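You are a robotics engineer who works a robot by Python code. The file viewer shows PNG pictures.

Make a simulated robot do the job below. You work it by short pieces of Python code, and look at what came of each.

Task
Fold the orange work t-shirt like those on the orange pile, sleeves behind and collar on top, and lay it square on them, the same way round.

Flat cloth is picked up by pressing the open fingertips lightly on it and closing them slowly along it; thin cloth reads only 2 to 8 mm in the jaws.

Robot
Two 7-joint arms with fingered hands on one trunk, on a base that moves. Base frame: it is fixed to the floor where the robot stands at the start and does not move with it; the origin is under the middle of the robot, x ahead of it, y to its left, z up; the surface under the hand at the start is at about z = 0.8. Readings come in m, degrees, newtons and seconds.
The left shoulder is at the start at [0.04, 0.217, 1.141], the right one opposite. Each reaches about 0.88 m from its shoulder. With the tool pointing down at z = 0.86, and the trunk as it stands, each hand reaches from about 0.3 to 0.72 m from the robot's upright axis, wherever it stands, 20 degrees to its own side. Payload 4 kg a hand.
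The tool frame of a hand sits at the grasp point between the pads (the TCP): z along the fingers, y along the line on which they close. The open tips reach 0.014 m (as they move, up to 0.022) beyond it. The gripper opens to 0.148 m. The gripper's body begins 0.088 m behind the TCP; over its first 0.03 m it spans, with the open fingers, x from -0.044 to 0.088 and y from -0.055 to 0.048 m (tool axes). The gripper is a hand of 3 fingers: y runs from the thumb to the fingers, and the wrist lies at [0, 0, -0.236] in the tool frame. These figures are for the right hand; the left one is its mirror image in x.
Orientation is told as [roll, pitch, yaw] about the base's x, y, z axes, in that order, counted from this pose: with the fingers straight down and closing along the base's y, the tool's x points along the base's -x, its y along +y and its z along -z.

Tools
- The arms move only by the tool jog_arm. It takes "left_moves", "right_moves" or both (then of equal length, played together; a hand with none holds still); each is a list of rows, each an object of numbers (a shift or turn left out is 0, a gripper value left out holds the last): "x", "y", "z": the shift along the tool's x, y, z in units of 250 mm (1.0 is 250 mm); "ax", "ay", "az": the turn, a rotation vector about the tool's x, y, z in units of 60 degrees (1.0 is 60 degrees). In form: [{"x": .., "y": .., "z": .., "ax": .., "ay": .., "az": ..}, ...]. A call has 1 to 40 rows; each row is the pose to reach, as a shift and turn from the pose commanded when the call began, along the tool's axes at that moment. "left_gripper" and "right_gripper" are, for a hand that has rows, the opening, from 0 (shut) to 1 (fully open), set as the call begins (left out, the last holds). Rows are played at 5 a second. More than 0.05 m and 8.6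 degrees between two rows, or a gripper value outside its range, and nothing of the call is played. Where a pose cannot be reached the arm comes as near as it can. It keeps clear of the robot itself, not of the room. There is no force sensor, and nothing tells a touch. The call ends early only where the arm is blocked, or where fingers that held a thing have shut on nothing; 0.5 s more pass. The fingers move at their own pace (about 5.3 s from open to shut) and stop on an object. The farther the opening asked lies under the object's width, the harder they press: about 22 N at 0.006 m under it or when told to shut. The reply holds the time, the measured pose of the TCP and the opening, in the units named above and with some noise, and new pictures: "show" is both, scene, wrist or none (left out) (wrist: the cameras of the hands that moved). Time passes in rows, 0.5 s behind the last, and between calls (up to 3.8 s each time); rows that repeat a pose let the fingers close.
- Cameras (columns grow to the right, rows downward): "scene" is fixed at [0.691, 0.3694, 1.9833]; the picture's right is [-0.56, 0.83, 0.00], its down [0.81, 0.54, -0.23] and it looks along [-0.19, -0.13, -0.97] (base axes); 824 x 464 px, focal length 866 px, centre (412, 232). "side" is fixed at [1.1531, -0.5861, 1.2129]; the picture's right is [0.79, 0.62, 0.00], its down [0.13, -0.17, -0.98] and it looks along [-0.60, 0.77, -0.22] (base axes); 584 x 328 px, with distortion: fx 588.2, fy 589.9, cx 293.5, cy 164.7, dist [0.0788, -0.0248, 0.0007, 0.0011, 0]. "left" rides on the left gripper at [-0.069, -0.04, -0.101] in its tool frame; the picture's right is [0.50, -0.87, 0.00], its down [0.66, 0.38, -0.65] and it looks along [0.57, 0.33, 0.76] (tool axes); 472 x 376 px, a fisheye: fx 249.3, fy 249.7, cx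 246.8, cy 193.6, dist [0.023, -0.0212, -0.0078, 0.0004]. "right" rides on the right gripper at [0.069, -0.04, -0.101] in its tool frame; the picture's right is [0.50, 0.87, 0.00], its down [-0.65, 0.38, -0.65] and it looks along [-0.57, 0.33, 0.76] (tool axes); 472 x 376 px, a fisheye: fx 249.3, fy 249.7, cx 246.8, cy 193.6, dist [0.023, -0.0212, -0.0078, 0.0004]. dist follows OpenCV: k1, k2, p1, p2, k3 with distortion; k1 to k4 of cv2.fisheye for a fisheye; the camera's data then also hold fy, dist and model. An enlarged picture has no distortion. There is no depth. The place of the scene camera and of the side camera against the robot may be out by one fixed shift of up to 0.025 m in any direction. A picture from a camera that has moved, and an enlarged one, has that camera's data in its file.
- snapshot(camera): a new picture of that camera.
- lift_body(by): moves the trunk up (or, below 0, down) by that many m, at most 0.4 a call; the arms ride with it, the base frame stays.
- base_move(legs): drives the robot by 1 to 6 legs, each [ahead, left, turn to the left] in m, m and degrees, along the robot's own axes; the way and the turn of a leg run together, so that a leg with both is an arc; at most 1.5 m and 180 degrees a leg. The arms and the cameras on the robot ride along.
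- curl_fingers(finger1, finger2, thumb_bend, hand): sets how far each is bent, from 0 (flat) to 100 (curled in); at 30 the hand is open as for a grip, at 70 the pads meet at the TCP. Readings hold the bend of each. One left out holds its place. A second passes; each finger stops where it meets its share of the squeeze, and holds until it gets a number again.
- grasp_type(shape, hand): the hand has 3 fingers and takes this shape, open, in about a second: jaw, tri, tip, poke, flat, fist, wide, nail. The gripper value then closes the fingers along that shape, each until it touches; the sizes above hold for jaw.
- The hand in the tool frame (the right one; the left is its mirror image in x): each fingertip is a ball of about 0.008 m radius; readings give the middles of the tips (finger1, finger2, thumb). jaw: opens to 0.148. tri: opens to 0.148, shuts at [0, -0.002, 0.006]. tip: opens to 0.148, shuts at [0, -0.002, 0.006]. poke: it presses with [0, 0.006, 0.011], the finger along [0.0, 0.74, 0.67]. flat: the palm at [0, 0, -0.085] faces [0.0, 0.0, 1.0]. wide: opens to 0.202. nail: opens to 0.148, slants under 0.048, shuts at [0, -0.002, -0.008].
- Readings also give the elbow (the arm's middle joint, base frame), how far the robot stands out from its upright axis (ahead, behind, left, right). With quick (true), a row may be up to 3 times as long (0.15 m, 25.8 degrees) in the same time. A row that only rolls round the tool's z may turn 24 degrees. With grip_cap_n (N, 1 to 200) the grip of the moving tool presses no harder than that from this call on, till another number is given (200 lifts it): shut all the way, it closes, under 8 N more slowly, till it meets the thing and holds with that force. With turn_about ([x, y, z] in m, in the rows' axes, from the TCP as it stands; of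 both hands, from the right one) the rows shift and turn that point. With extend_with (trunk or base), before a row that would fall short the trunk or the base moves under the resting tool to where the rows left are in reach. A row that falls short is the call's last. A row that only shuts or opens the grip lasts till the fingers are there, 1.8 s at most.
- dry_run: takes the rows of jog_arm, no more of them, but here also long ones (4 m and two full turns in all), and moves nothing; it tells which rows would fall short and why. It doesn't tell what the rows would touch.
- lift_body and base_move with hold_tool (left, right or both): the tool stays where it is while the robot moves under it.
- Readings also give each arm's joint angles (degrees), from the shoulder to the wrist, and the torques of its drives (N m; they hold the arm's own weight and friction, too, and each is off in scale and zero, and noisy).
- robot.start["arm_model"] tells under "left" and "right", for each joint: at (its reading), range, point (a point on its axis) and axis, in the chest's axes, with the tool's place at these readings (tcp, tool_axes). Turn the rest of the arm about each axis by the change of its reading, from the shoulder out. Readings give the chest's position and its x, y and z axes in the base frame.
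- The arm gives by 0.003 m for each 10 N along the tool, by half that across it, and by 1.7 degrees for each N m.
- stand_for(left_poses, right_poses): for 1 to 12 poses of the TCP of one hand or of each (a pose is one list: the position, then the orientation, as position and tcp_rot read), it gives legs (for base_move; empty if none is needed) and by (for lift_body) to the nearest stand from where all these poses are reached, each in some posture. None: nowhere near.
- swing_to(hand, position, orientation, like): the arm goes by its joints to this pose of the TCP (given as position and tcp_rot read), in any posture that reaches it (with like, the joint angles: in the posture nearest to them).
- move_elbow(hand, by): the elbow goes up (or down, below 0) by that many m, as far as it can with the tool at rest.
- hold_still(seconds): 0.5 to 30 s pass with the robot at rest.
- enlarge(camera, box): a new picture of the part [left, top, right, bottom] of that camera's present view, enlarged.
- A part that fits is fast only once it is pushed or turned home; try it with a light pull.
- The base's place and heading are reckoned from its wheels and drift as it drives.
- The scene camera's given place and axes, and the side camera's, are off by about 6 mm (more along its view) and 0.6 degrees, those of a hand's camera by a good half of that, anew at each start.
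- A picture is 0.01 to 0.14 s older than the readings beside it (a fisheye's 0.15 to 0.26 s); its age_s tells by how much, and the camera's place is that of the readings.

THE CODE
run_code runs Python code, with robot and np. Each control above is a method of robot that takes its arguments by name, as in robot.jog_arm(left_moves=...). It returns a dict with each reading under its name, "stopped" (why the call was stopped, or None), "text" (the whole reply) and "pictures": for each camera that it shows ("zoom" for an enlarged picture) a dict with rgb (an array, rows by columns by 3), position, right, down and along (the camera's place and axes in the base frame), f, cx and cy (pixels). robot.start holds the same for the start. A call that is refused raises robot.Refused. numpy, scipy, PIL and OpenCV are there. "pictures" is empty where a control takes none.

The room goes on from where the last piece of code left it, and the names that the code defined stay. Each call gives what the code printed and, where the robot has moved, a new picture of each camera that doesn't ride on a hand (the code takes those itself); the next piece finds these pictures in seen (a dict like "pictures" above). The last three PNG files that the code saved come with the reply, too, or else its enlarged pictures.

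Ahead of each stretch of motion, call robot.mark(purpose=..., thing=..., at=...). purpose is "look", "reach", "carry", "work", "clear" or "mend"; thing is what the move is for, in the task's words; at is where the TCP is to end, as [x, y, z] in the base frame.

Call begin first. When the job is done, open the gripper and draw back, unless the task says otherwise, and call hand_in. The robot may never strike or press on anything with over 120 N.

Request:
begin()

```text
The code runs in /workdir/runs/start0.
clock: 0.0
left_position: [0.3605, 0.3511, 1.0316]
left_tcp_rot: [-0.1, 0.0, 0.3]
left_grip_width: 0.1478
left_shape: jaw
left_bend: [30.0, 30.0, 30.0]
left_fingertips: [[-0.0709, 0.0417, 0.0062], [0.0709, 0.0407, 0.0057], [0.0001, -0.0816, 0.006]]
left_joint angles: [-17.3, 128.5, 17.7, 123.0, -82.6, 80.6, -73.6]
left_joint torques: [10.07, 9.98, 5.94, -2.77, -0.01, 0.01, 0.08]
left_elbow: [0.137, 0.497, 1.3569]
right_position: [0.4519, 0.0219, 1.0975]
right_tcp_rot: [0.0, 0.1, 0.0]
right_grip_width: 0.1478
right_shape: jaw
right_bend: [30.0, 30.0, 30.0]
right_fingertips: [[0.0705, 0.0416, 0.0057], [-0.0717, 0.0406, 0.0056], [0.0002, -0.0814, 0.006]]
right_joint angles: [111.8, 8.9, -85.1, 87.1, -111.2, 122.8, 128.2]
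right_joint torques: [19.26, 2.16, 3.91, -2.1, 0.13, 0.01, -0.05]
right_elbow: [0.378, -0.244, 1.279]
trunk travel left (down, up): [-0.311, 0.194]
robot x, y, heading: [-0.0014, 0.0016, -0.0]
stands out: [0.54, 0.28, 0.58, 0.3]
chest position: [0.0023, 0.001, 1.1415]
chest axes: [[1.0, 0.0, -0.0019], [0.0, 1.0, -0.0008], [0.0019, 0.0008, 1.0]]
at 0 s; pictures: scene, side
```

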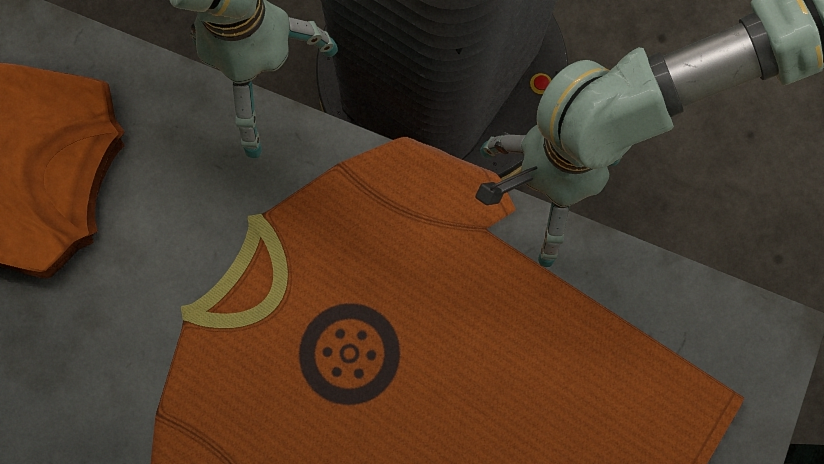

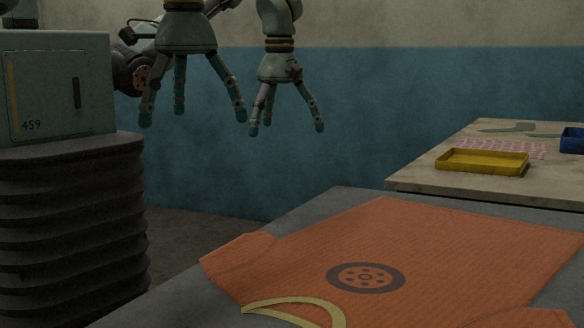

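```python
from PIL import Image
import json
print(robot.start.keys())
print(robot.start['arm_model'])
P={}
for c in ['scene','side','left','right']:
    r=robot.snapshot(camera=c)
    for k,v in r['pictures'].items():
        P[k]=v
        print(k,{a:b for a,b in v.items() if a!='rgb'}, v['rgb'].shape)
for c in ['left','right']:
    Image.fromarray(P[c]['rgb']).resize((944,752),Image.LANCZOS).save(f'{c}.png')
print(r.keys())
```

```text
dict_keys(['stopped', 'text', 'clock', 'left_position', 'left_tcp_rot', 'left_grip_width', 'left_shape', 'left_bend', 'left_fingertips', 'left_joint angles', 'left_joint torques', 'left_elbow', 'right_position', 'right_tcp_rot', 'right_grip_width', 'right_shape', 'right_bend', 'right_fingertips', 'right_joint angles', 'right_joint torques', 'right_elbow', 'trunk travel left (down, up)', 'robot x, y, heading', 'stands out', 'chest position', 'chest axes', 'pictures', 'arm_model'])
{'left': {'at': [-17.25, 128.54, 17.68, 123.0, -82.64, 80.56, -73.65], 'range': [[-66.0, 170.0], [-23.0, 147.0], [-147.0, 147.0], [2.0, 144.0], [-164.0, 164.0], [-164.0, 164.0], [-172.0, 172.0]], 'point': [[0.0378, 0.1455, -0.0004], [0.0378, 0.2157, -0.0003], [0.058, 0.3013, 0.065], [0.1344, 0.4955, 0.2158], [0.2193, 0.4601, 0.197], [0.3557, 0.3497, 0.1271], [0.3559, 0.3497, 0.0721]], 'axis': [[0.0, -1.0, -0.0008], [0.9556, 0.0002, -0.2948], [-0.1837, -0.7817, -0.596], [0.0705, 0.5943, -0.8011], [-0.7222, 0.5844, 0.37], [0.2375, 0.8327, 0.5002], [-0.0036, 0.001, 1.0]], 'slides': [False, False, False, False, False, False, False], 'tcp': [0.3565, 0.3495, -0.1085], 'tool_axes': [[-1.0, -0.0054, -0.0036], [-0.0054, 1.0, -0.0011], [0.0036, -0.001, -1.0]]}, 'right': {'at': [111.84, 8.93, -85.06, 87.06, -111.21, 122.8, 128.23], 'range': [[-66.0, 170.0], [-23.0, 147.0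], [-147.0, 147.0], [2.0, 144.0], [-164.0, 164.0], [-164.0, 164.0], [-172.0, 172.0]], 'point': [[0.0378, -0.1473, -0.0006], [0.0378, -0.2175, -0.0006], [0.1382, -0.2345, 0.0398], [0.3758, -0.2446, 0.1383], [0.4172, -0.1642, 0.1632], [0.4471, 0.02, 0.1929], [0.4472, 0.02, 0.1379]], 'axis': [[0.0, -1.0, -0.0008], [0.3737, 0.0007, -0.9275], [0.9163, -0.1554, 0.3691], [-0.3847, -0.0859, 0.919], [0.1581, 0.9748, 0.1573], [-0.5345, 0.6806, -0.5011], [0.0027, 0.0008, -1.0]], 'slides': [False, False, False, False, False, False, False], 'tcp': [0.4477, 0.0201, -0.0428], 'tool_axes': [[-1.0, 0.0001, -0.0027], [0.0, 1.0, 0.0008], [0.0027, 0.0008, -1.0]]}}
scene {'position': array([0.691 , 0.3694, 1.9833]), 'right': array([-0.5584,  0.8296,  0.    ]), 'down': array([ 0.8083,  0.544 , -0.2251]), 'along': array([-0.1868, -0.1257, -0.9743]), 'f': 865.8, 'cx': 412.0, 'cy': 232.0, 'age_s': 0.113} (464, 824, 3)
side {'position': array([ 1.1531, -0.5861,  1.2129]), 'right': array([0.7853, 0.6191, 0.    ]), 'down': array([ 0.1333, -0.1691, -0.9765]), 'along': array([-0.6045,  0.7669, -0.2153]), 'f': 588.2, 'cx': 293.5, 'cy': 164.7, 'fy': 589.9, 'dist': array([ 0.0788, -0.0248,  0.0007,  0.0011,  0.    ]), 'model': 'radial', 'age_s': 0.095} (328, 584, 3)
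left {'position': array([0.4289, 0.3121, 1.1317]), 'right': array([-0.494 , -0.8695,  0.0014]), 'down': array([-0.6576,  0.3746,  0.6537]), 'along': array([-0.5688,  0.322 , -0.7568]), 'f': 249.3, 'cx': 246.8, 'cy': 193.6, 'fy': 249.7, 'dist': array([ 0.023 , -0.0212, -0.0078,  0.0004]), 'model': 'fisheye', 'age_s': 0.237} (376, 472, 3)
right {'position': array([ 0.3835, -0.0179,  1.1982]), 'right': array([-0.5014,  0.8653,  0.0011]), 'down': array([0.6555, 0.379 , 0.6532]), 'along': array([ 0.5647,  0.3282, -0.7572]), 'f': 249.3, 'cx': 246.8, 'cy': 193.6, 'fy': 249.7, 'dist': array([ 0.023 , -0.0212, -0.0078,  0.0004]), 'model': 'fisheye', 'age_s': 0.178} (376, 472, 3)
dict_keys(['stopped', 'text', 'taken', 'pictures'])
at 0 s; pictures: left.png, right.png
```

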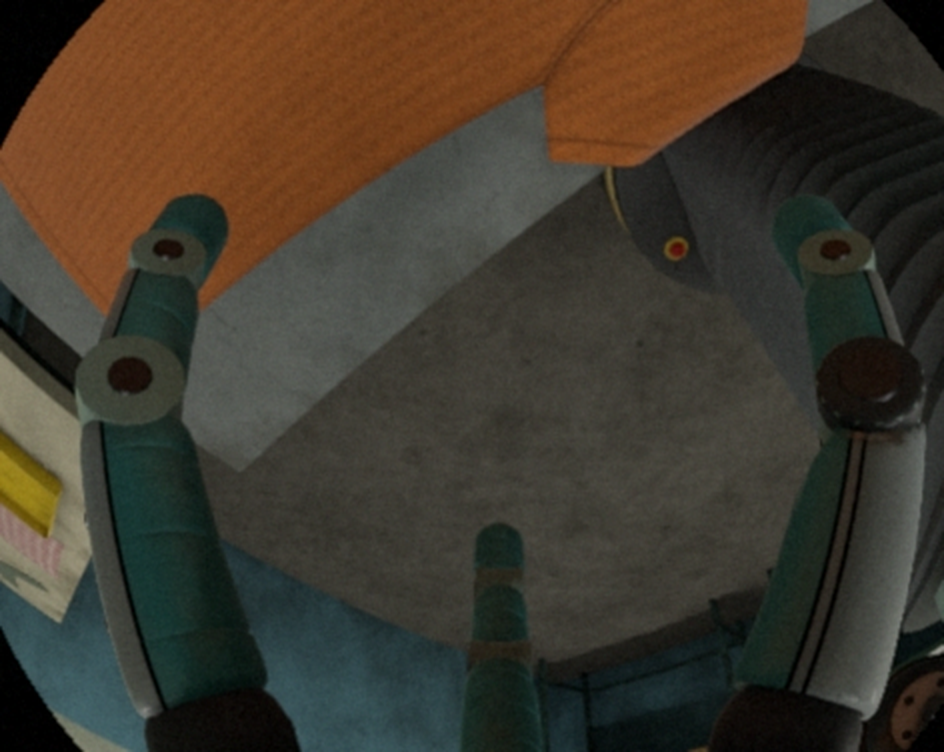

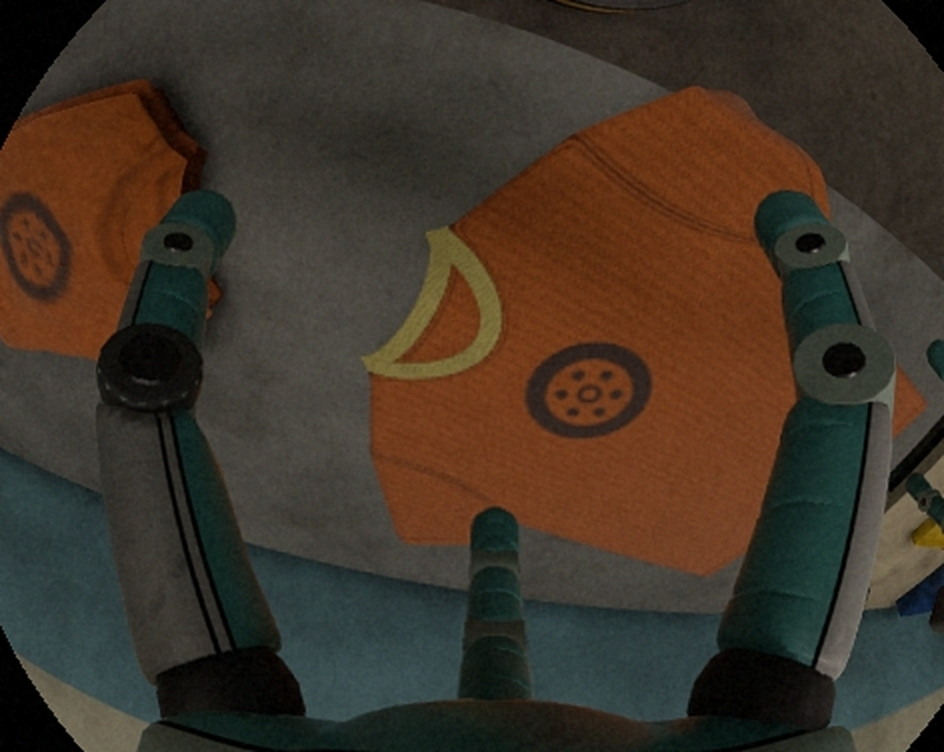

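```python
import cv2
from PIL import ImageDraw
def proj(c,pts):
    pts=np.asarray(pts,float); d=pts-c['position']
    X=d@c['right'];Y=d@c['down'];Z=d@c['along']
    m=c.get('model'); fy=c.get('fy',c['f'])
    if m=='fisheye':
        r=np.hypot(X,Y); th=np.arctan2(r,Z); k=c['dist']
        td=th*(1+k[0]*th**2+k[1]*th**4+k[2]*th**6+k[3]*th**8)
        s=td/np.maximum(r,1e-9)
        u=c['f']*X*s+c['cx']; v=fy*Y*s+c['cy']
        bad=th>1.25
    else:
        x=X/Z;y=Y/Z; bad=Z<=0.01
        if m=='radial':
            k1,k2,p1,p2,k3=c['dist']; r2=x*x+y*y
            bad=bad|(r2>1)
            g=1+k1*r2+k2*r2**2+k3*r2**3
            x,y=x*g+2*p1*x*y+p2*(r2+2*x*x), y*g+p1*(r2+2*y*y)+2*p2*x*y
        u=c['f']*x+c['cx']; v=fy*y+c['cy']
    u=np.where(bad,-1e4,u); v=np.where(bad,-1e4,v)
    return np.stack([u,v],-1)
def ray(c,u,v):
    fy=c.get('fy',c['f']); m=c.get('model')
    K=np.array([[c['f'],0,c['cx']],[0,fy,c['cy']],[0,0,1.]])
    p=np.array([[[u,v]]],float)
    if m=='fisheye': q=cv2.fisheye.undistortPoints(p,K,np.array(c['dist'],float))[0,0]
    elif m=='radial': q=cv2.undistortPoints(p,K,np.array(c['dist'],float))[0,0]
    else: q=[(u-c['cx'])/c['f'],(v-c['cy'])/fy]
    d=c['along']+q[0]*c['right']+q[1]*c['down']
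    return d/np.linalg.norm(d)
def unp(c,u,v,z=0.8):
    d=ray(c,u,v); return c['position']+d*(z-c['position'][2])/d[2]
def tri(obs):
    A=np.zeros((3,3));b=np.zeros(3)
    for c,u,v in obs:
        d=ray(c,u,v);M=np.eye(3)-np.outer(d,d);A+=M;b+=M@c['position']
    p=np.linalg.solve(A,b)
    return p,[np.linalg.norm(np.cross(p-c['position'],ray(c,u,v))) for c,u,v in obs]
def ortho(c,z=0.8,xr=(0.1,1.3),yr=(-0.8,1.0),res=0.0015,grid=True,gain=1.4,step=0.1):
    # up = +x, left = +y
    xs=np.arange(xr[1],xr[0],-res); ys=np.arange(yr[1],yr[0],-res)
    Y,X=np.meshgrid(ys,xs)
    uv=proj(c,np.stack([X,Y,np.full_like(X,z)],-1)).astype(np.float32)
    im=cv2.remap(c['rgb'],uv[...,0],uv[...,1],cv2.INTER_CUBIC)
    im=np.clip(im.astype(float)*gain,0,255).astype(np.uint8)
    I=Image.fromarray(im)
    if grid:
        D=ImageDraw.Draw(I,'RGBA')
        for x in np.arange(np.ceil(xr[0]/step)*step,xr[1],step):
            r=(xr[1]-x)/res; D.line([(0,r),(I.width,r)],fill=(0,255,255,70)); D.text((2,r+1),f'{x:.2f}',fill=(255,255,255,255))
        for y in np.arange(np.ceil(yr[0]/step)*step,yr[1],step):
            q=(yr[1]-y)/res; D.line([(q,0),(q,I.height)],fill=(0,255,255,70)); D.text((q+2,2),f'{y:.2f}',fill=(255,255,255,255))
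    return I
P0=dict(P)
for c in ['scene','right','side']:
    ortho(P[c]).save(f'o_{c}.png')
```

```text
at 0 s; pictures: o_scene.png, o_right.png, o_side.png
```

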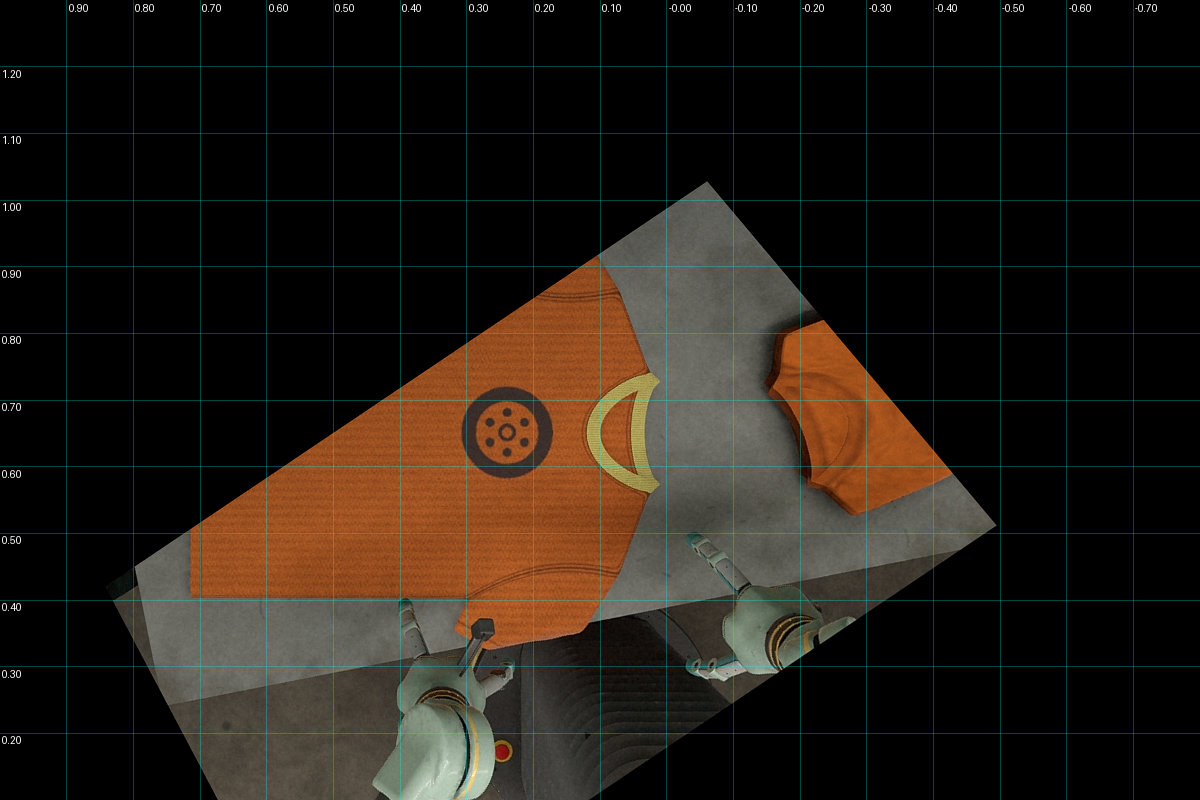

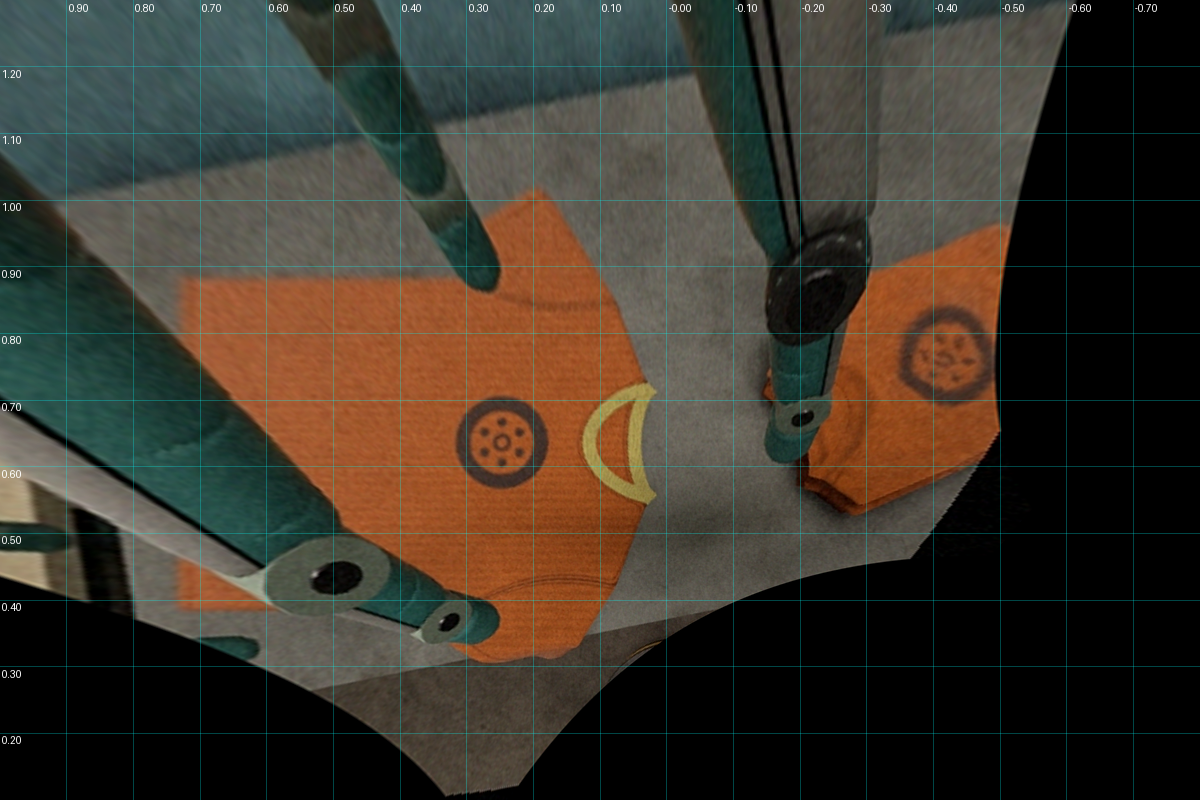

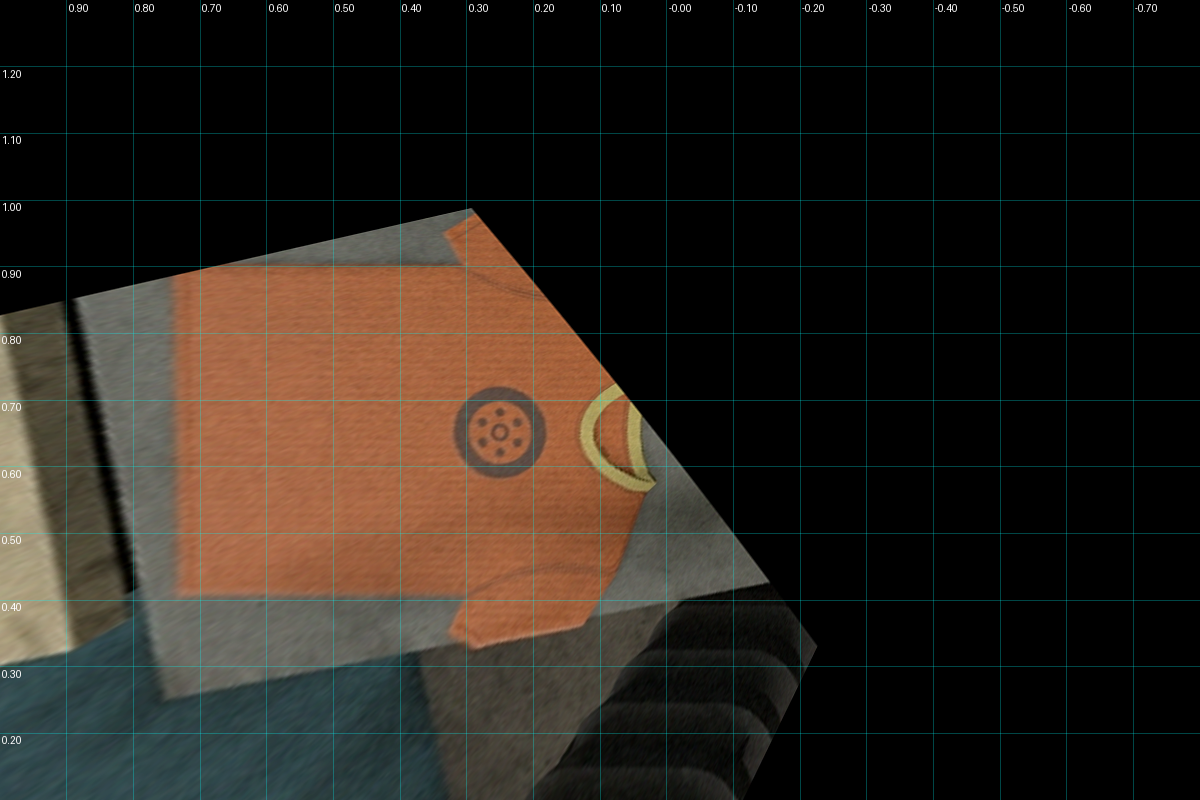

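```python
r=robot.enlarge(camera='scene',box=[0,40,200,300]); Zp=r['pictures']['zoom']; print({a:b for a,b in Zp.items() if a!='rgb'},Zp['rgb'].shape)
Image.fromarray(np.clip(Zp['rgb']*1.5,0,255).astype(np.uint8)).save('a.png')
r=robot.enlarge(camera='right',box=[0,20,140,200]); Zr=r['pictures']['zoom']; print({a:b for a,b in Zr.items() if a!='rgb'},Zr['rgb'].shape)
Image.fromarray(np.clip(Zr['rgb']*1.5,0,255).astype(np.uint8)).save('b.png')
r=robot.enlarge(camera='side',box=[180,200,420,328]); Zs=r['pictures']['zoom']; print({a:b for a,b in Zs.items() if a!='rgb'},Zs['rgb'].shape)
Image.fromarray(np.clip(Zs['rgb']*1.3,0,255).astype(np.uint8)).save('c.png')
```

```text
{'position': array([0.691 , 0.3694, 1.9833]), 'right': array([-0.5584,  0.8296,  0.    ]), 'down': array([ 0.8083,  0.544 , -0.2251]), 'along': array([-0.1868, -0.1257, -0.9743]), 'f': 1545.2, 'cx': 735.3, 'cy': 342.6, 'age_s': 0.113} (464, 824, 3)
{'position': array([ 0.3835, -0.0179,  1.1982]), 'right': array([-0.5014,  0.8653,  0.0011]), 'down': array([0.6555, 0.379 , 0.6532]), 'along': array([ 0.5647,  0.3282, -0.7572]), 'f': 216.1, 'cx': 463.1, 'cy': 463.1, 'age_s': 0.178} (472, 472, 3)
{'position': array([ 1.1531, -0.5861,  1.2129]), 'right': array([0.7853, 0.6191, 0.    ]), 'down': array([ 0.1333, -0.1691, -0.9765]), 'along': array([-0.6045,  0.7669, -0.2153]), 'f': 1436.6, 'cx': 276.4, 'cy': -73.1, 'age_s': 0.095} (327, 584, 3)
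at 0 s; pictures: a.png, b.png, c.png
```

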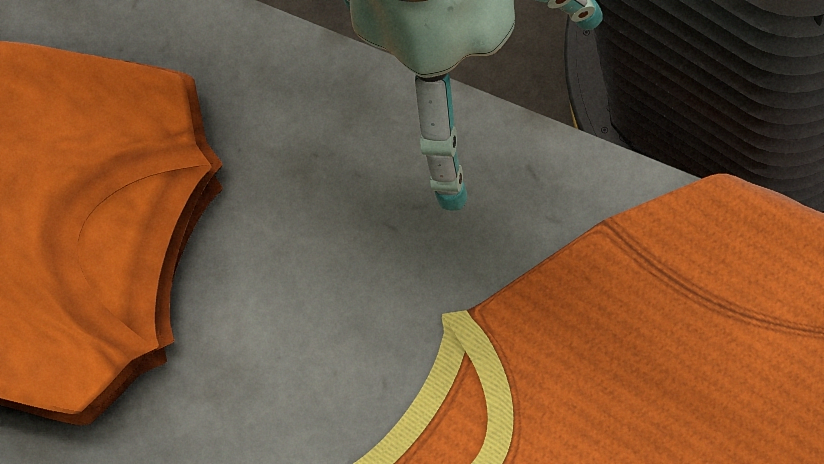

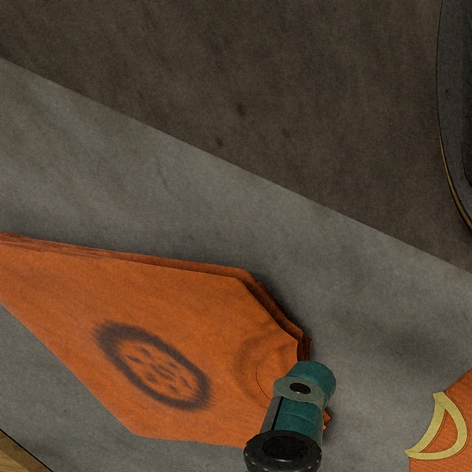

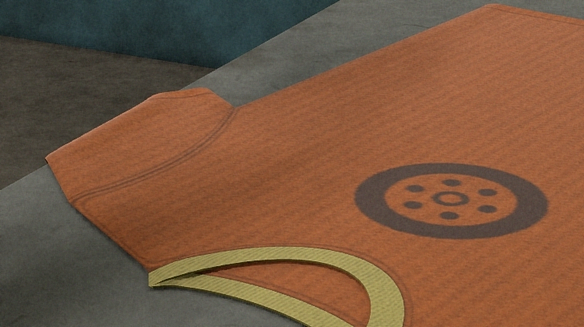

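```python
r=robot.enlarge(camera='right',box=[0,60,120,190]); Zr2=r['pictures']['zoom']; print({a:b for a,b in Zr2.items() if a!='rgb'},Zr2['rgb'].shape)
ortho(Zr,z=0.83,xr=(0.35,1.1),yr=(-0.8,0.0),res=0.001,step=0.05).save('a.png')
ortho(Zp,z=0.83,xr=(0.35,1.1),yr=(-0.8,0.0),res=0.001,step=0.05).save('b.png')
ortho(P['left'],z=0.8,xr=(0.15,0.75),yr=(0.0,0.9),res=0.001,step=0.05).save('c.png')
```

```text
{'position': array([ 0.3835, -0.0179,  1.1982]), 'right': array([-0.5014,  0.8653,  0.0011]), 'down': array([0.6555, 0.379 , 0.6532]), 'along': array([ 0.5647,  0.3282, -0.7572]), 'f': 221.7, 'cx': 475.2, 'cy': 475.2, 'age_s': 0.178} (472, 472, 3)
at 0 s; pictures: a.png, b.png, c.png
```

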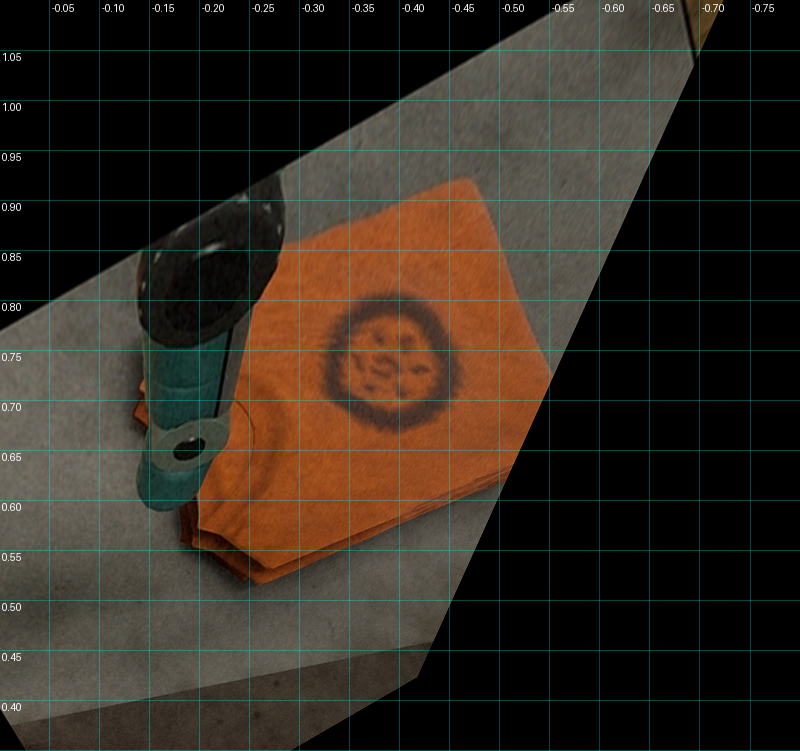

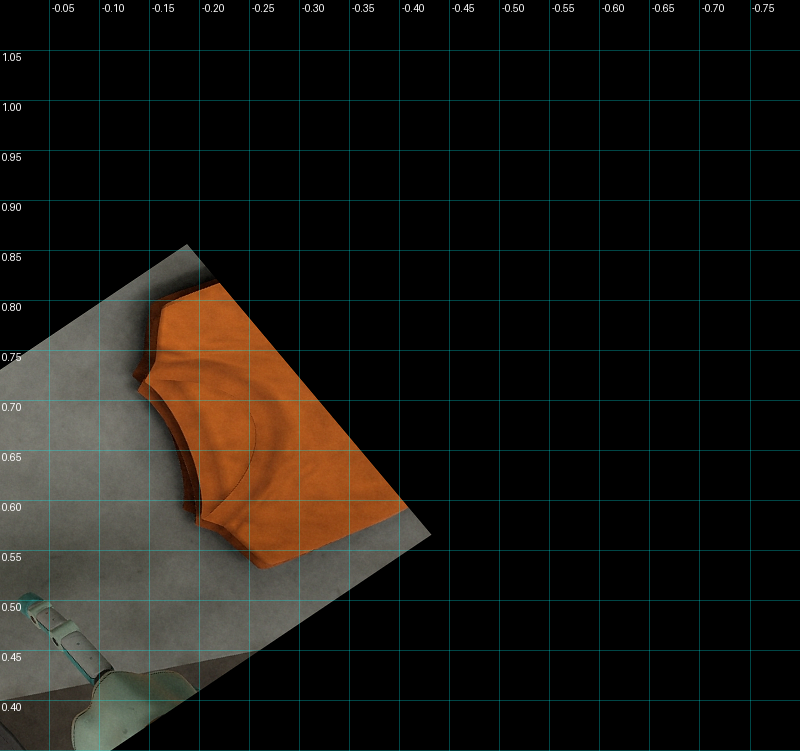

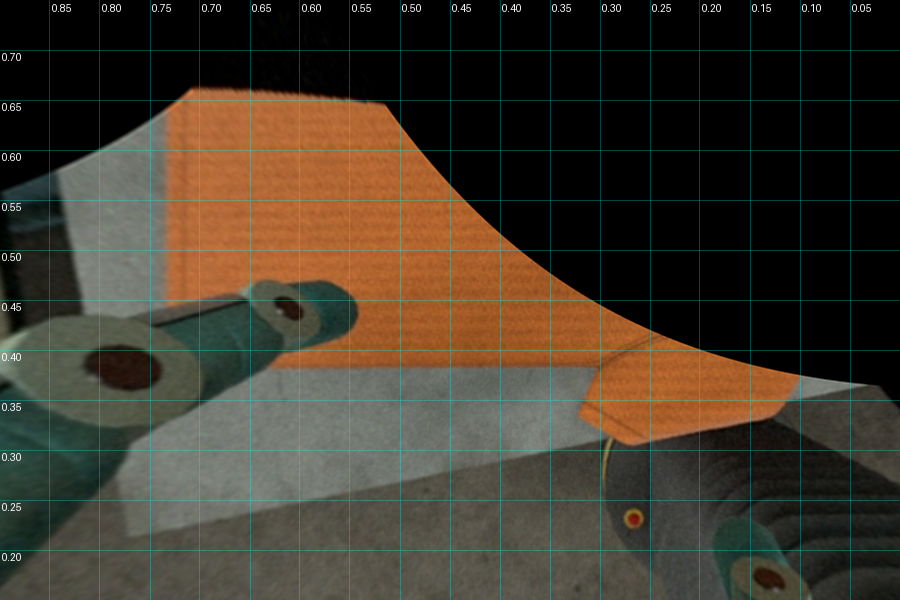

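```python
def enl(cam,box):
    return robot.enlarge(camera=cam,box=box)['pictures']['zoom']
Z1=enl('scene',[160,190,440,420]); Z2=enl('right',[170,100,340,240]); Z3=enl('side',[220,240,430,328])
ims=[ortho(z,xr=(0.52,0.77),yr=(-0.02,0.36),res=0.0005,step=0.05) for z in (Z1,Z2,Z3)]
for i,im in enumerate(ims): im.save(f'p{i}.png')
```

```text
at 0 s; pictures: p0.png, p1.png, p2.png
```

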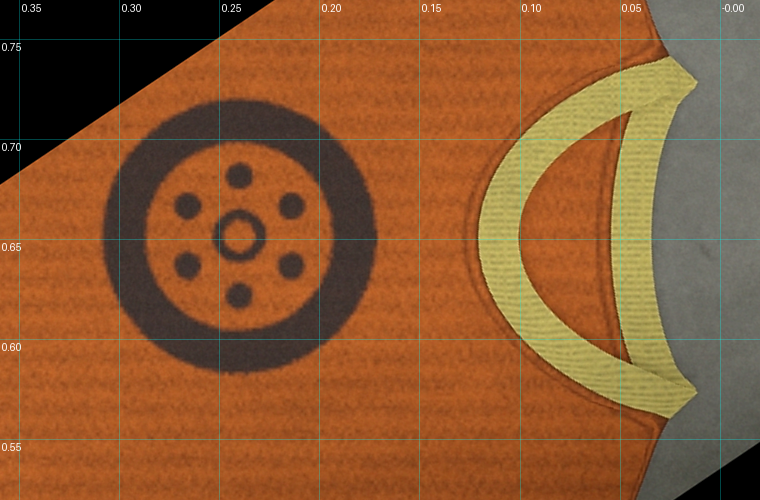

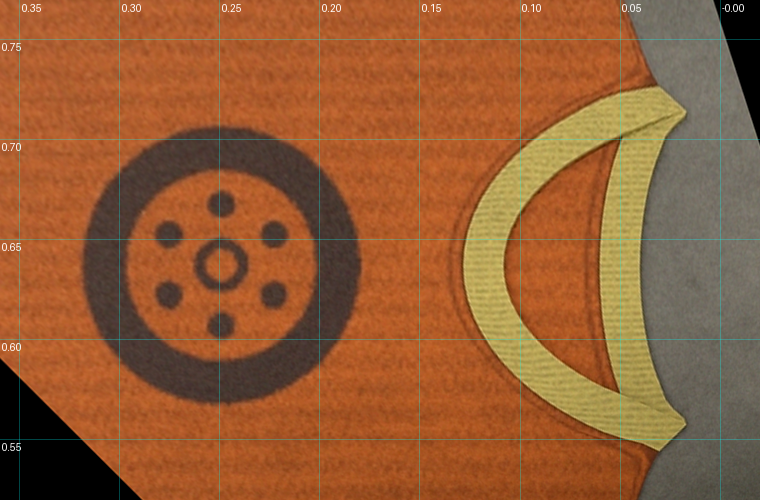

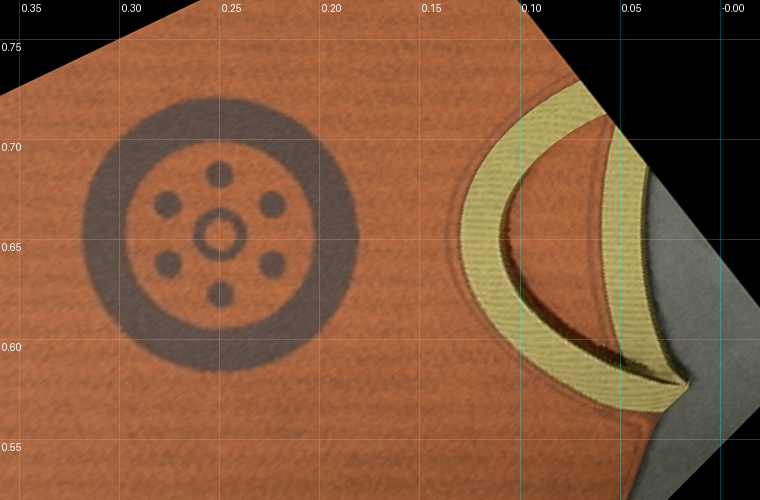

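```python
def enl_world(cam,pts,margin=10):
    c=robot.snapshot(camera=cam)['pictures'][cam]
    uv=proj(c,np.array(pts)); h,w=c['rgb'].shape[:2]
    b=[max(0,uv[:,0].min()-margin),max(0,uv[:,1].min()-margin),min(w,uv[:,0].max()+margin),min(h,uv[:,1].max()+margin)]
    return enl(cam,[int(x) for x in b])
def sheet(ims,cols):
    w=max(i.width for i in ims);h=max(i.height for i in ims);rows=(len(ims)+cols-1)//cols
    S=Image.new('RGB',(w*cols,h*rows))
    for k,i in enumerate(ims): S.paste(i,((k%cols)*w,(k//cols)*h))
    return S
def patch(cam,xr,yr,z=0.8,res=0.0005,step=0.05):
    zz=enl_world(cam,[[x,y,z] for x in xr for y in yr])
    return zz,ortho(zz,z=z,xr=xr,yr=yr,res=res,step=step)
A=[];ZA={}
for cam in ['scene','side','left','right']:
    zz,im=patch(cam,(0.28,0.48),(0.05,0.37)); ZA[cam]=zz; A.append(im)
sheet(A,2).save('a.png')
A=[];ZB={}
for cam in ['scene','side','left','right']:
    zz,im=patch(cam,(0.19,0.44),(0.62,0.84)); ZB[cam]=zz; A.append(im)
sheet(A,2).save('b.png')
```

```text
at 0 s; pictures: a.png, b.png
```

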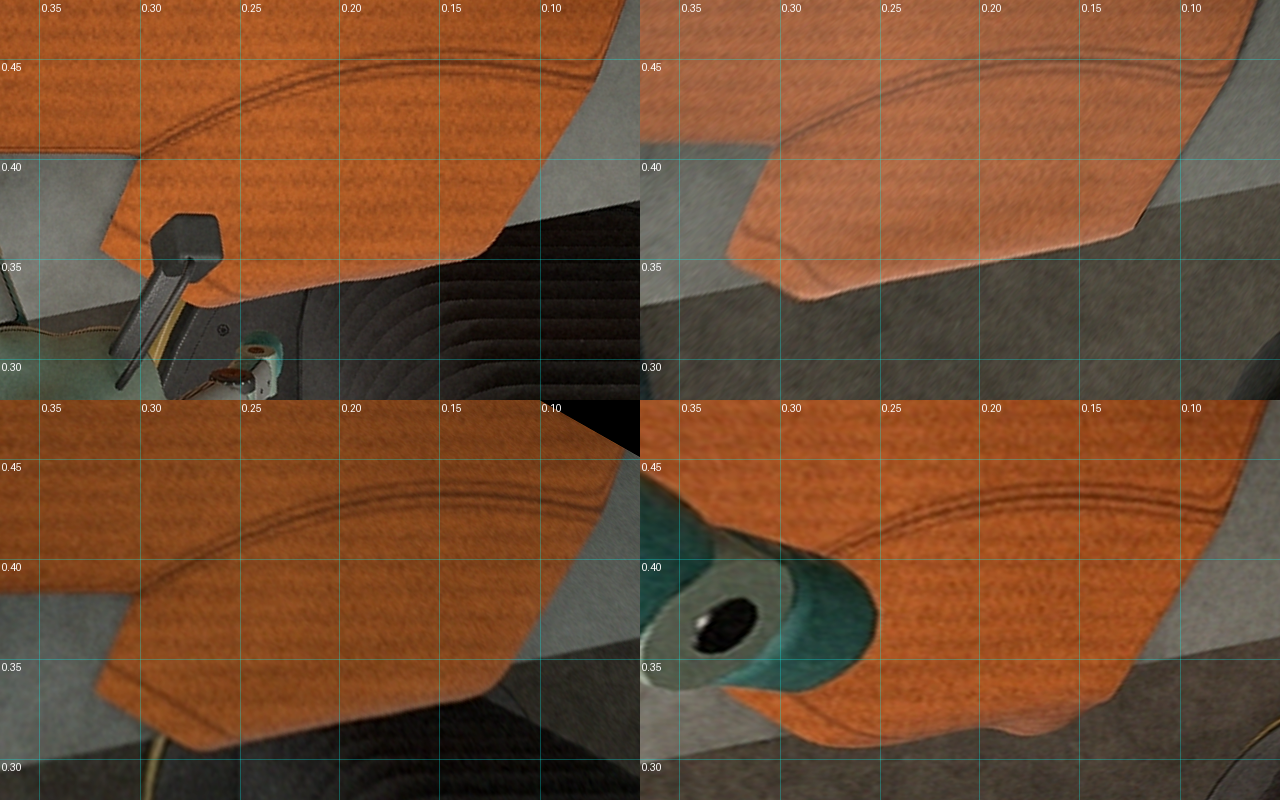

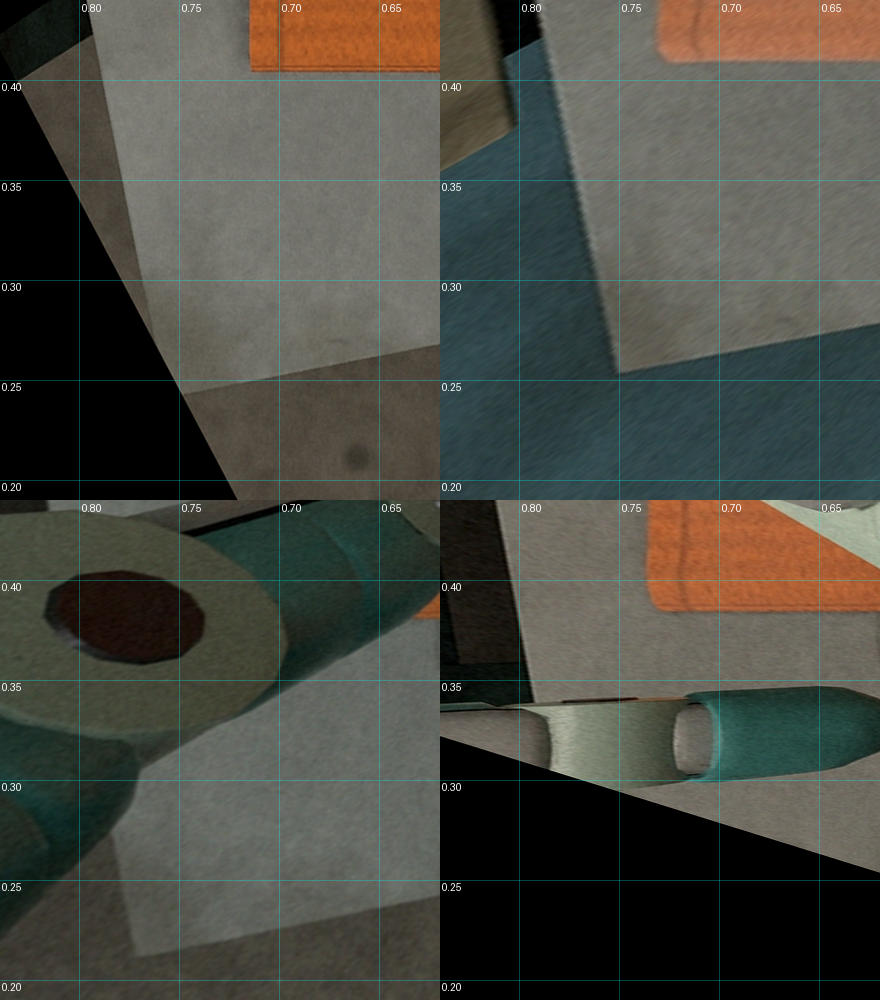

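```python
from scipy.optimize import least_squares
from scipy.spatial.transform import Rotation as Rot
OB={'logo':{'scene':(0.6515,0.240),'right':(0.6372,0.2492),'side':(0.6523,0.250)},
'cf':{'scene':(0.7287,0.011),'right':(0.7135,0.017)},
'cn':{'scene':(0.5735,0.011),'right':(0.5575,0.017),'side':(0.579,0.015)},
'arm':{'scene':(0.402,0.3005),'side':(0.407,0.303),'left':(0.383,0.3015)},
'slv':{'scene':(0.3555,0.3205),'side':(0.351,0.3275),'left':(0.334,0.323)},
'sh':{'scene':(0.440,0.072),'side':(0.442,0.0735),'left':(0.424,0.072),'right':(0.423,0.078)},
'hem':{'scene':(0.4043,0.7145),'side':(0.409,0.731),'right':(0.384,0.7365)},
'tc':{'scene':(0.243,0.748),'side':(0.2535,0.7505),'left':(0.2115,0.7715)}}
cams=['scene','side','left','right']; names=list(OB)
def corr(c,d):
    R=Rot.from_rotvec(d[3:6]).as_matrix(); e=dict(c)
    e['position']=c['position']+d[:3]
    for k in ('right','down','along'): e[k]=R@c[k]
    return e
def res(p):
    out=[];sh=p[24:27];zt=p[27];th=p[28]
    for i,c in enumerate(cams):
        d=p[6*i:6*i+6].copy(); fx=c in('scene','side')
        out+=list(d[:3]/(0.004 if fx else 0.002))+list(d[3:]/np.radians(0.4 if fx else 0.22))
        if fx: d[:3]+=sh
        e=corr(P0[c],d)
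        for j,n in enumerate(names):
            if c in OB[n]:
                z=zt if n=='tc' else zt+th
                X=np.r_[p[29+2*j:31+2*j],z]
                uv=proj(P0[c],np.r_[OB[n][c],0.8])
                out+=list((proj(e,X)-uv)/(0.7 if n in('logo','cf','cn','sh') else 1.2))
    out+=list(sh/0.015)+[(th-0.004)/0.002]
    return np.array(out)
p0=np.r_[np.zeros(27),0.8,0.004,np.concatenate([OB[n]['scene'] for n in names])]
s=least_squares(res,p0,x_scale=0.001);p=s.x
cov=np.linalg.inv(s.jac.T@s.jac)
print('cost',s.cost,'zt',p[27],np.sqrt(cov[27,27]),'th',p[28],'shift',p[24:27])
for j,n in enumerate(names): print(n,p[29+2*j:31+2*j].round(4))
CD={}
for i,c in enumerate(cams):
    d=p[6*i:6*i+6].copy()
    if c in('scene','side'): d[:3]+=p[24:27]
    CD[c]=d; print(c,d[:3].round(4),np.degrees(d[3:]).round(2))
ortho(corr(P0['scene'],CD['scene']),z=0.804,xr=(0.15,1.05),yr=(-0.5,0.85),res=0.0012).save('a.png')
zz=enl('scene',[280,0,600,180]); Image.fromarray(np.clip(zz['rgb']*2.2,0,255).astype(np.uint8)).save('b.png')
zz=enl('right',[160,0,400,120]); Image.fromarray(np.clip(zz['rgb']*2.0,0,255).astype(np.uint8)).save('c.png')
```

```text
cost 14.0615231976786 zt 0.8032404730993191 0.0032982287409361434 th 0.0029044518775642875 shift [-0.01475729  0.00561513  0.00613254]
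logo [0.6345 0.2446]
cf [0.7123 0.0154]
cn [0.5576 0.0154]
arm [0.3843 0.3025]
slv [0.3364 0.3229]
sh [0.4232 0.075 ]
hem [0.3861 0.7199]
tc [0.222  0.7545]
scene [-0.014   0.0043  0.0083] [0.03 0.16 0.17]
side [-0.0166  0.0074  0.0044] [-0.24  0.26  0.31]
left [-0.0003  0.0006 -0.001 ] [-0.24 -0.08 -0.19]
right [ 0.0005 -0.0007  0.0009] [-0.11 -0.13  0.04]
at 0 s; pictures: a.png, b.png, c.png
```

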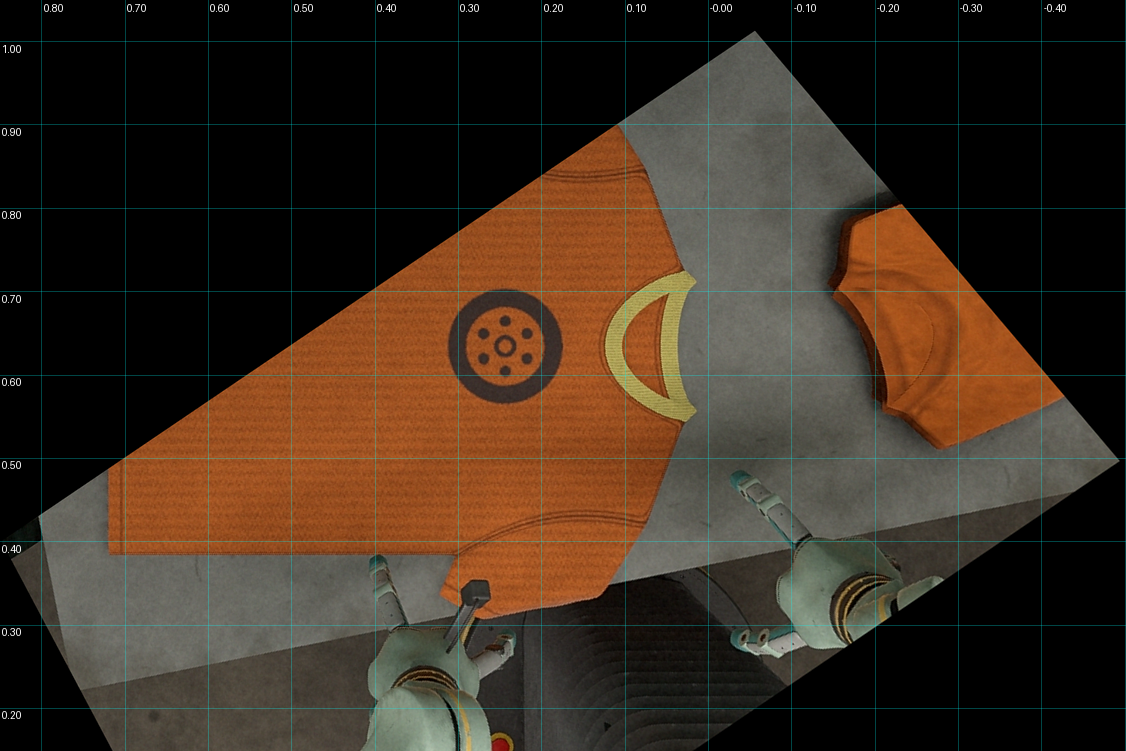

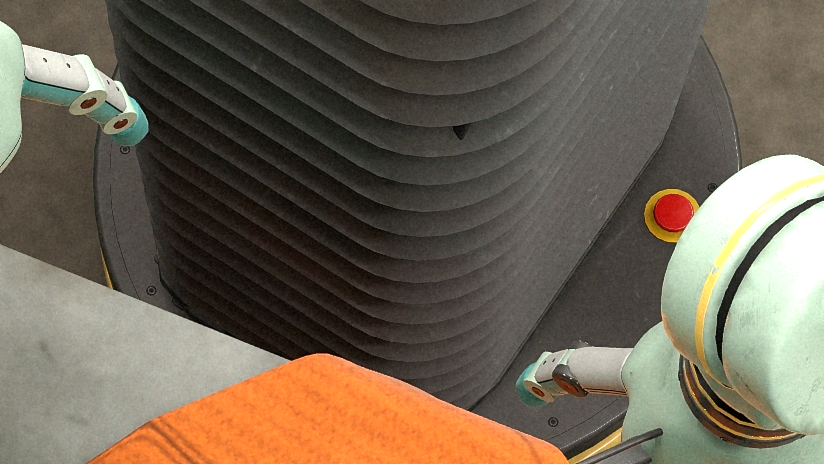

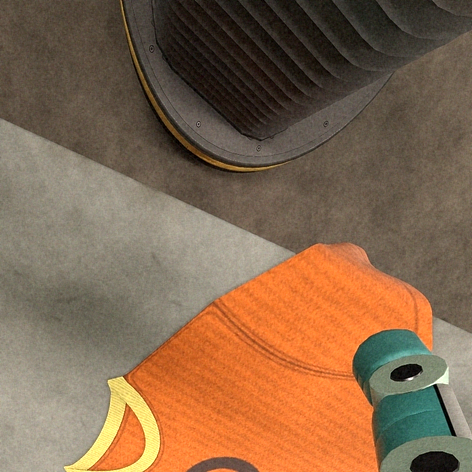

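```python
cs=corr(Zp,CD['scene']); cr=corr(Zr,CD['right'])
def px_of(c,xy,z): return proj(c,np.r_[xy,z])
for nm,a,b in [('near shoulder',(0.532,-0.262),(0.533,-0.272)),('near collar tip',(0.580,-0.202),(0.572,-0.199)),('neck',(0.665,-0.257),(0.663,-0.255))]:
    print(nm,tri([(cs,*px_of(Zp,a,0.83)),(cr,*px_of(Zr,b,0.83))]))
A=[ortho(cs,z=0.84,xr=(0.45,0.95),yr=(-0.62,-0.08),res=0.0008,step=0.05),ortho(cr,z=0.84,xr=(0.45,0.95),yr=(-0.62,-0.08),res=0.0008,step=0.05)]
sheet(A,2).save('a.png')
AM=robot.start['arm_model']
R0=np.diag([-1.,1,-1])
def rpy2R(r): return Rot.from_euler('xyz',r,degrees=True).as_matrix()@R0
def R2rpy(R): return Rot.from_matrix(R@R0.T).as_euler('xyz',degrees=True)
def fk(h,q,full=False):
    m=AM[h];R=np.eye(3);t=np.zeros(3);pts=[];axs=[]
    for i in range(7):
        a=np.array(m['axis'][i]);a=a/np.linalg.norm(a);p=np.array(m['point'][i])
        pts.append(R@p+t);axs.append(R@a)
        Ri=Rot.from_rotvec(a*np.radians(q[i]-m['at'][i])).as_matrix()
        t=R@(p-Ri@p)+t;R=R@Ri
    pos=R@np.array(m['tcp'])+t;Rt=R@np.array(m['tool_axes']).T
    return (pos,Rt,np.array(pts),np.array(axs)) if full else (pos,Rt)
for h in ['left','right']:
    pts=np.array(AM[h]['point']);print(h,np.linalg.norm(pts[3]-pts[1]),np.linalg.norm(pts[5]-pts[3]))
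    best=0
    for q4 in np.arange(2,40,2.):
        q=np.array(AM[h]['at']);q[3]=q4;_,_,pp,_=fk(h,q,True);print(q4,round(np.linalg.norm(pp[5]-pp[1]),3),end='; ')
    print()
```

```text
near shoulder (array([ 0.51992562, -0.24496508,  0.86764158]), [np.float64(0.002940973417908124), np.float64(0.002940973417907939)])
near collar tip (array([ 0.56544289, -0.19277015,  0.84744973]), [np.float64(0.00023542660365843016), np.float64(0.00023542660365858647)])
neck (array([ 0.65010122, -0.24456484,  0.85112278]), [np.float64(0.0005776239753676603), np.float64(0.0005776239753677502)])
left 0.36649530692766036 0.279462018886288
2.0 0.644; 4.0 0.645; 6.0 0.645; 8.0 0.646; 10.0 0.646; 12.0 0.646; 14.0 0.646; 16.0 0.645; 18.0 0.645; 20.0 0.644; 22.0 0.643; 24.0 0.642; 26.0 0.64; 28.0 0.639; 30.0 0.637; 32.0 0.635; 34.0 0.633; 36.0 0.631; 38.0 0.628; 
right 0.36643092118433457 0.2794244262765873
2.0 0.644; 4.0 0.645; 6.0 0.645; 8.0 0.646; 10.0 0.646; 12.0 0.646; 14.0 0.646; 16.0 0.645; 18.0 0.645; 20.0 0.644; 22.0 0.643; 24.0 0.642; 26.0 0.64; 28.0 0.639; 30.0 0.637; 32.0 0.635; 34.0 0.633; 36.0 0.631; 38.0 0.628;
at 0 s; pictures: a.png
```

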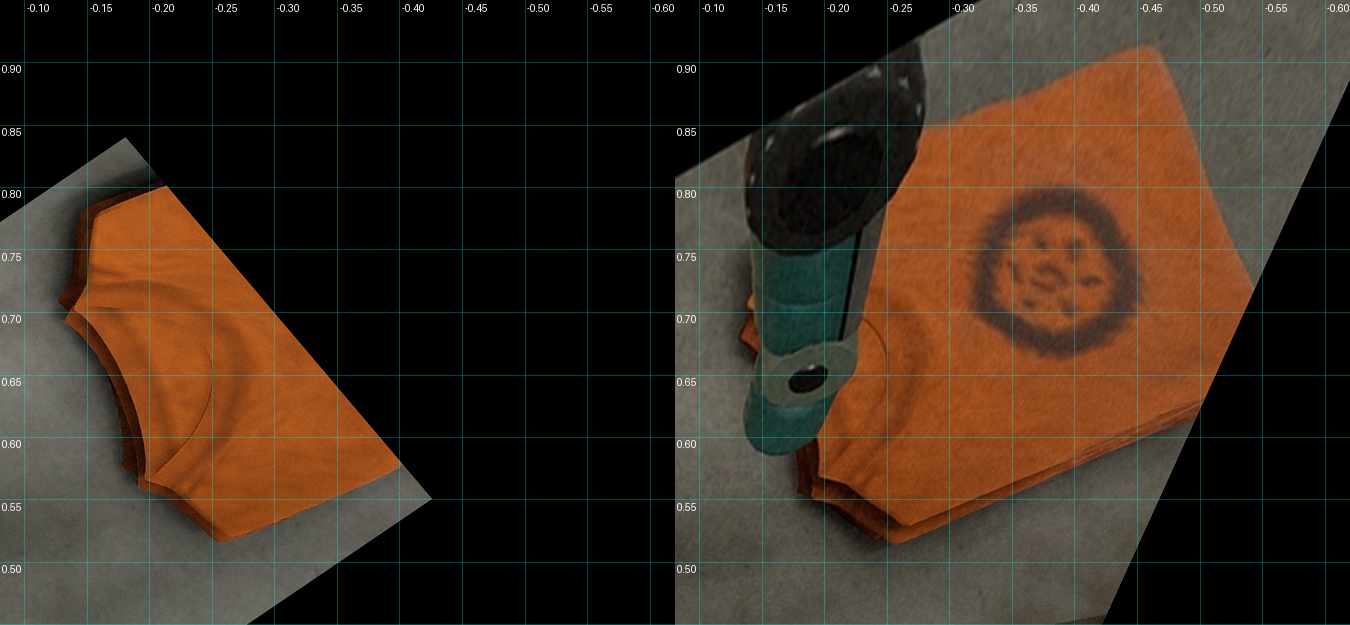

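```python
TH=np.radians(11.0); U=np.array([np.cos(TH),np.sin(TH),0]); V=np.array([-np.sin(TH),np.cos(TH),0]); Zv=np.array([0,0,1.])
def uv2(u,v,z=0.): return (0.362+u)*U+v*V+z*Zv
def xy2uv(p): return np.array([np.dot(p[:2],U[:2])-0.362,np.dot(p[:2],V[:2])])
ST={'last':robot.start}
def leg_to(x,y,hd):
    x0,y0,h0=ST['last']['robot x, y, heading']; th=np.radians(hd-h0); a=np.radians(h0)+th/2
    d=np.array([x-x0,y-y0]); k=1 if abs(th)<1e-6 else (th/2)/np.sin(th/2)
    return [float(k*(d[0]*np.cos(a)+d[1]*np.sin(a))),float(k*(-d[0]*np.sin(a)+d[1]*np.cos(a))),float(hd-h0)]
def show(r,keys=('position','tcp_rot','grip_width','bend','joint angles','elbow')):
    print('stopped',r.get('stopped'),'clock',r.get('clock'),'base',r.get('robot x, y, heading'),'chest',r.get('chest position'))
    for h in ('left','right'):
        print(h,*[f"{k}={r[h+'_'+k]}" for k in keys])
t=uv2(-0.30,0.26); leg=leg_to(t[0],t[1],11.0); print(t,leg)
robot.mark(purpose='reach',thing='orange work t-shirt, near side fold line',at=[0.486,0.095,0.81])
r=robot.base_move(legs=[leg]); ST['last']=r; show(r); print(r['text'][:300])
```

```text
[0.01125055 0.26705323 0.        ] [0.03809334614857325, 0.2634230035537987, 11.0]
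stopped None clock 2.5 base [0.016, 0.2642, 11.3] chest [0.0143, 0.2671, 1.1415]
left position=[0.2968, 0.6814, 1.0312] tcp_rot=[-0.2, 0.1, 11.7] grip_width=0.1478 bend=[30.0, 30.0, 30.0] joint angles=[-17.3, 128.5, 17.7, 122.9, -82.6, 80.6, -73.8] elbow=[0.049, 0.779, 1.356]
right position=[0.4509, 0.3764, 1.0975] tcp_rot=[-0.1, 0.1, 11.4] grip_width=0.1478 bend=[30.0, 30.0, 30.0] joint angles=[111.9, 8.9, -85.1, 87.0, -111.2, 122.9, 128.2] elbow=[0.431, 0.101, 1.279]
clock: 2.5
left_position: [0.2968, 0.6814, 1.0312]
left_tcp_rot: [-0.2, 0.1, 11.7]
left_grip_width: 0.1478
left_shape: jaw
left_bend: [30.0, 30.0, 30.0]
left_fingertips: [[-0.0709, 0.0417, 0.0062], [0.0709, 0.0407, 0.0057], [0.0001, -0.0816, 0.006]]
left_joint angles: [-17.3, 128.5, 17.7, 122.9, -82
at 2 s; pictures: scene, side
```

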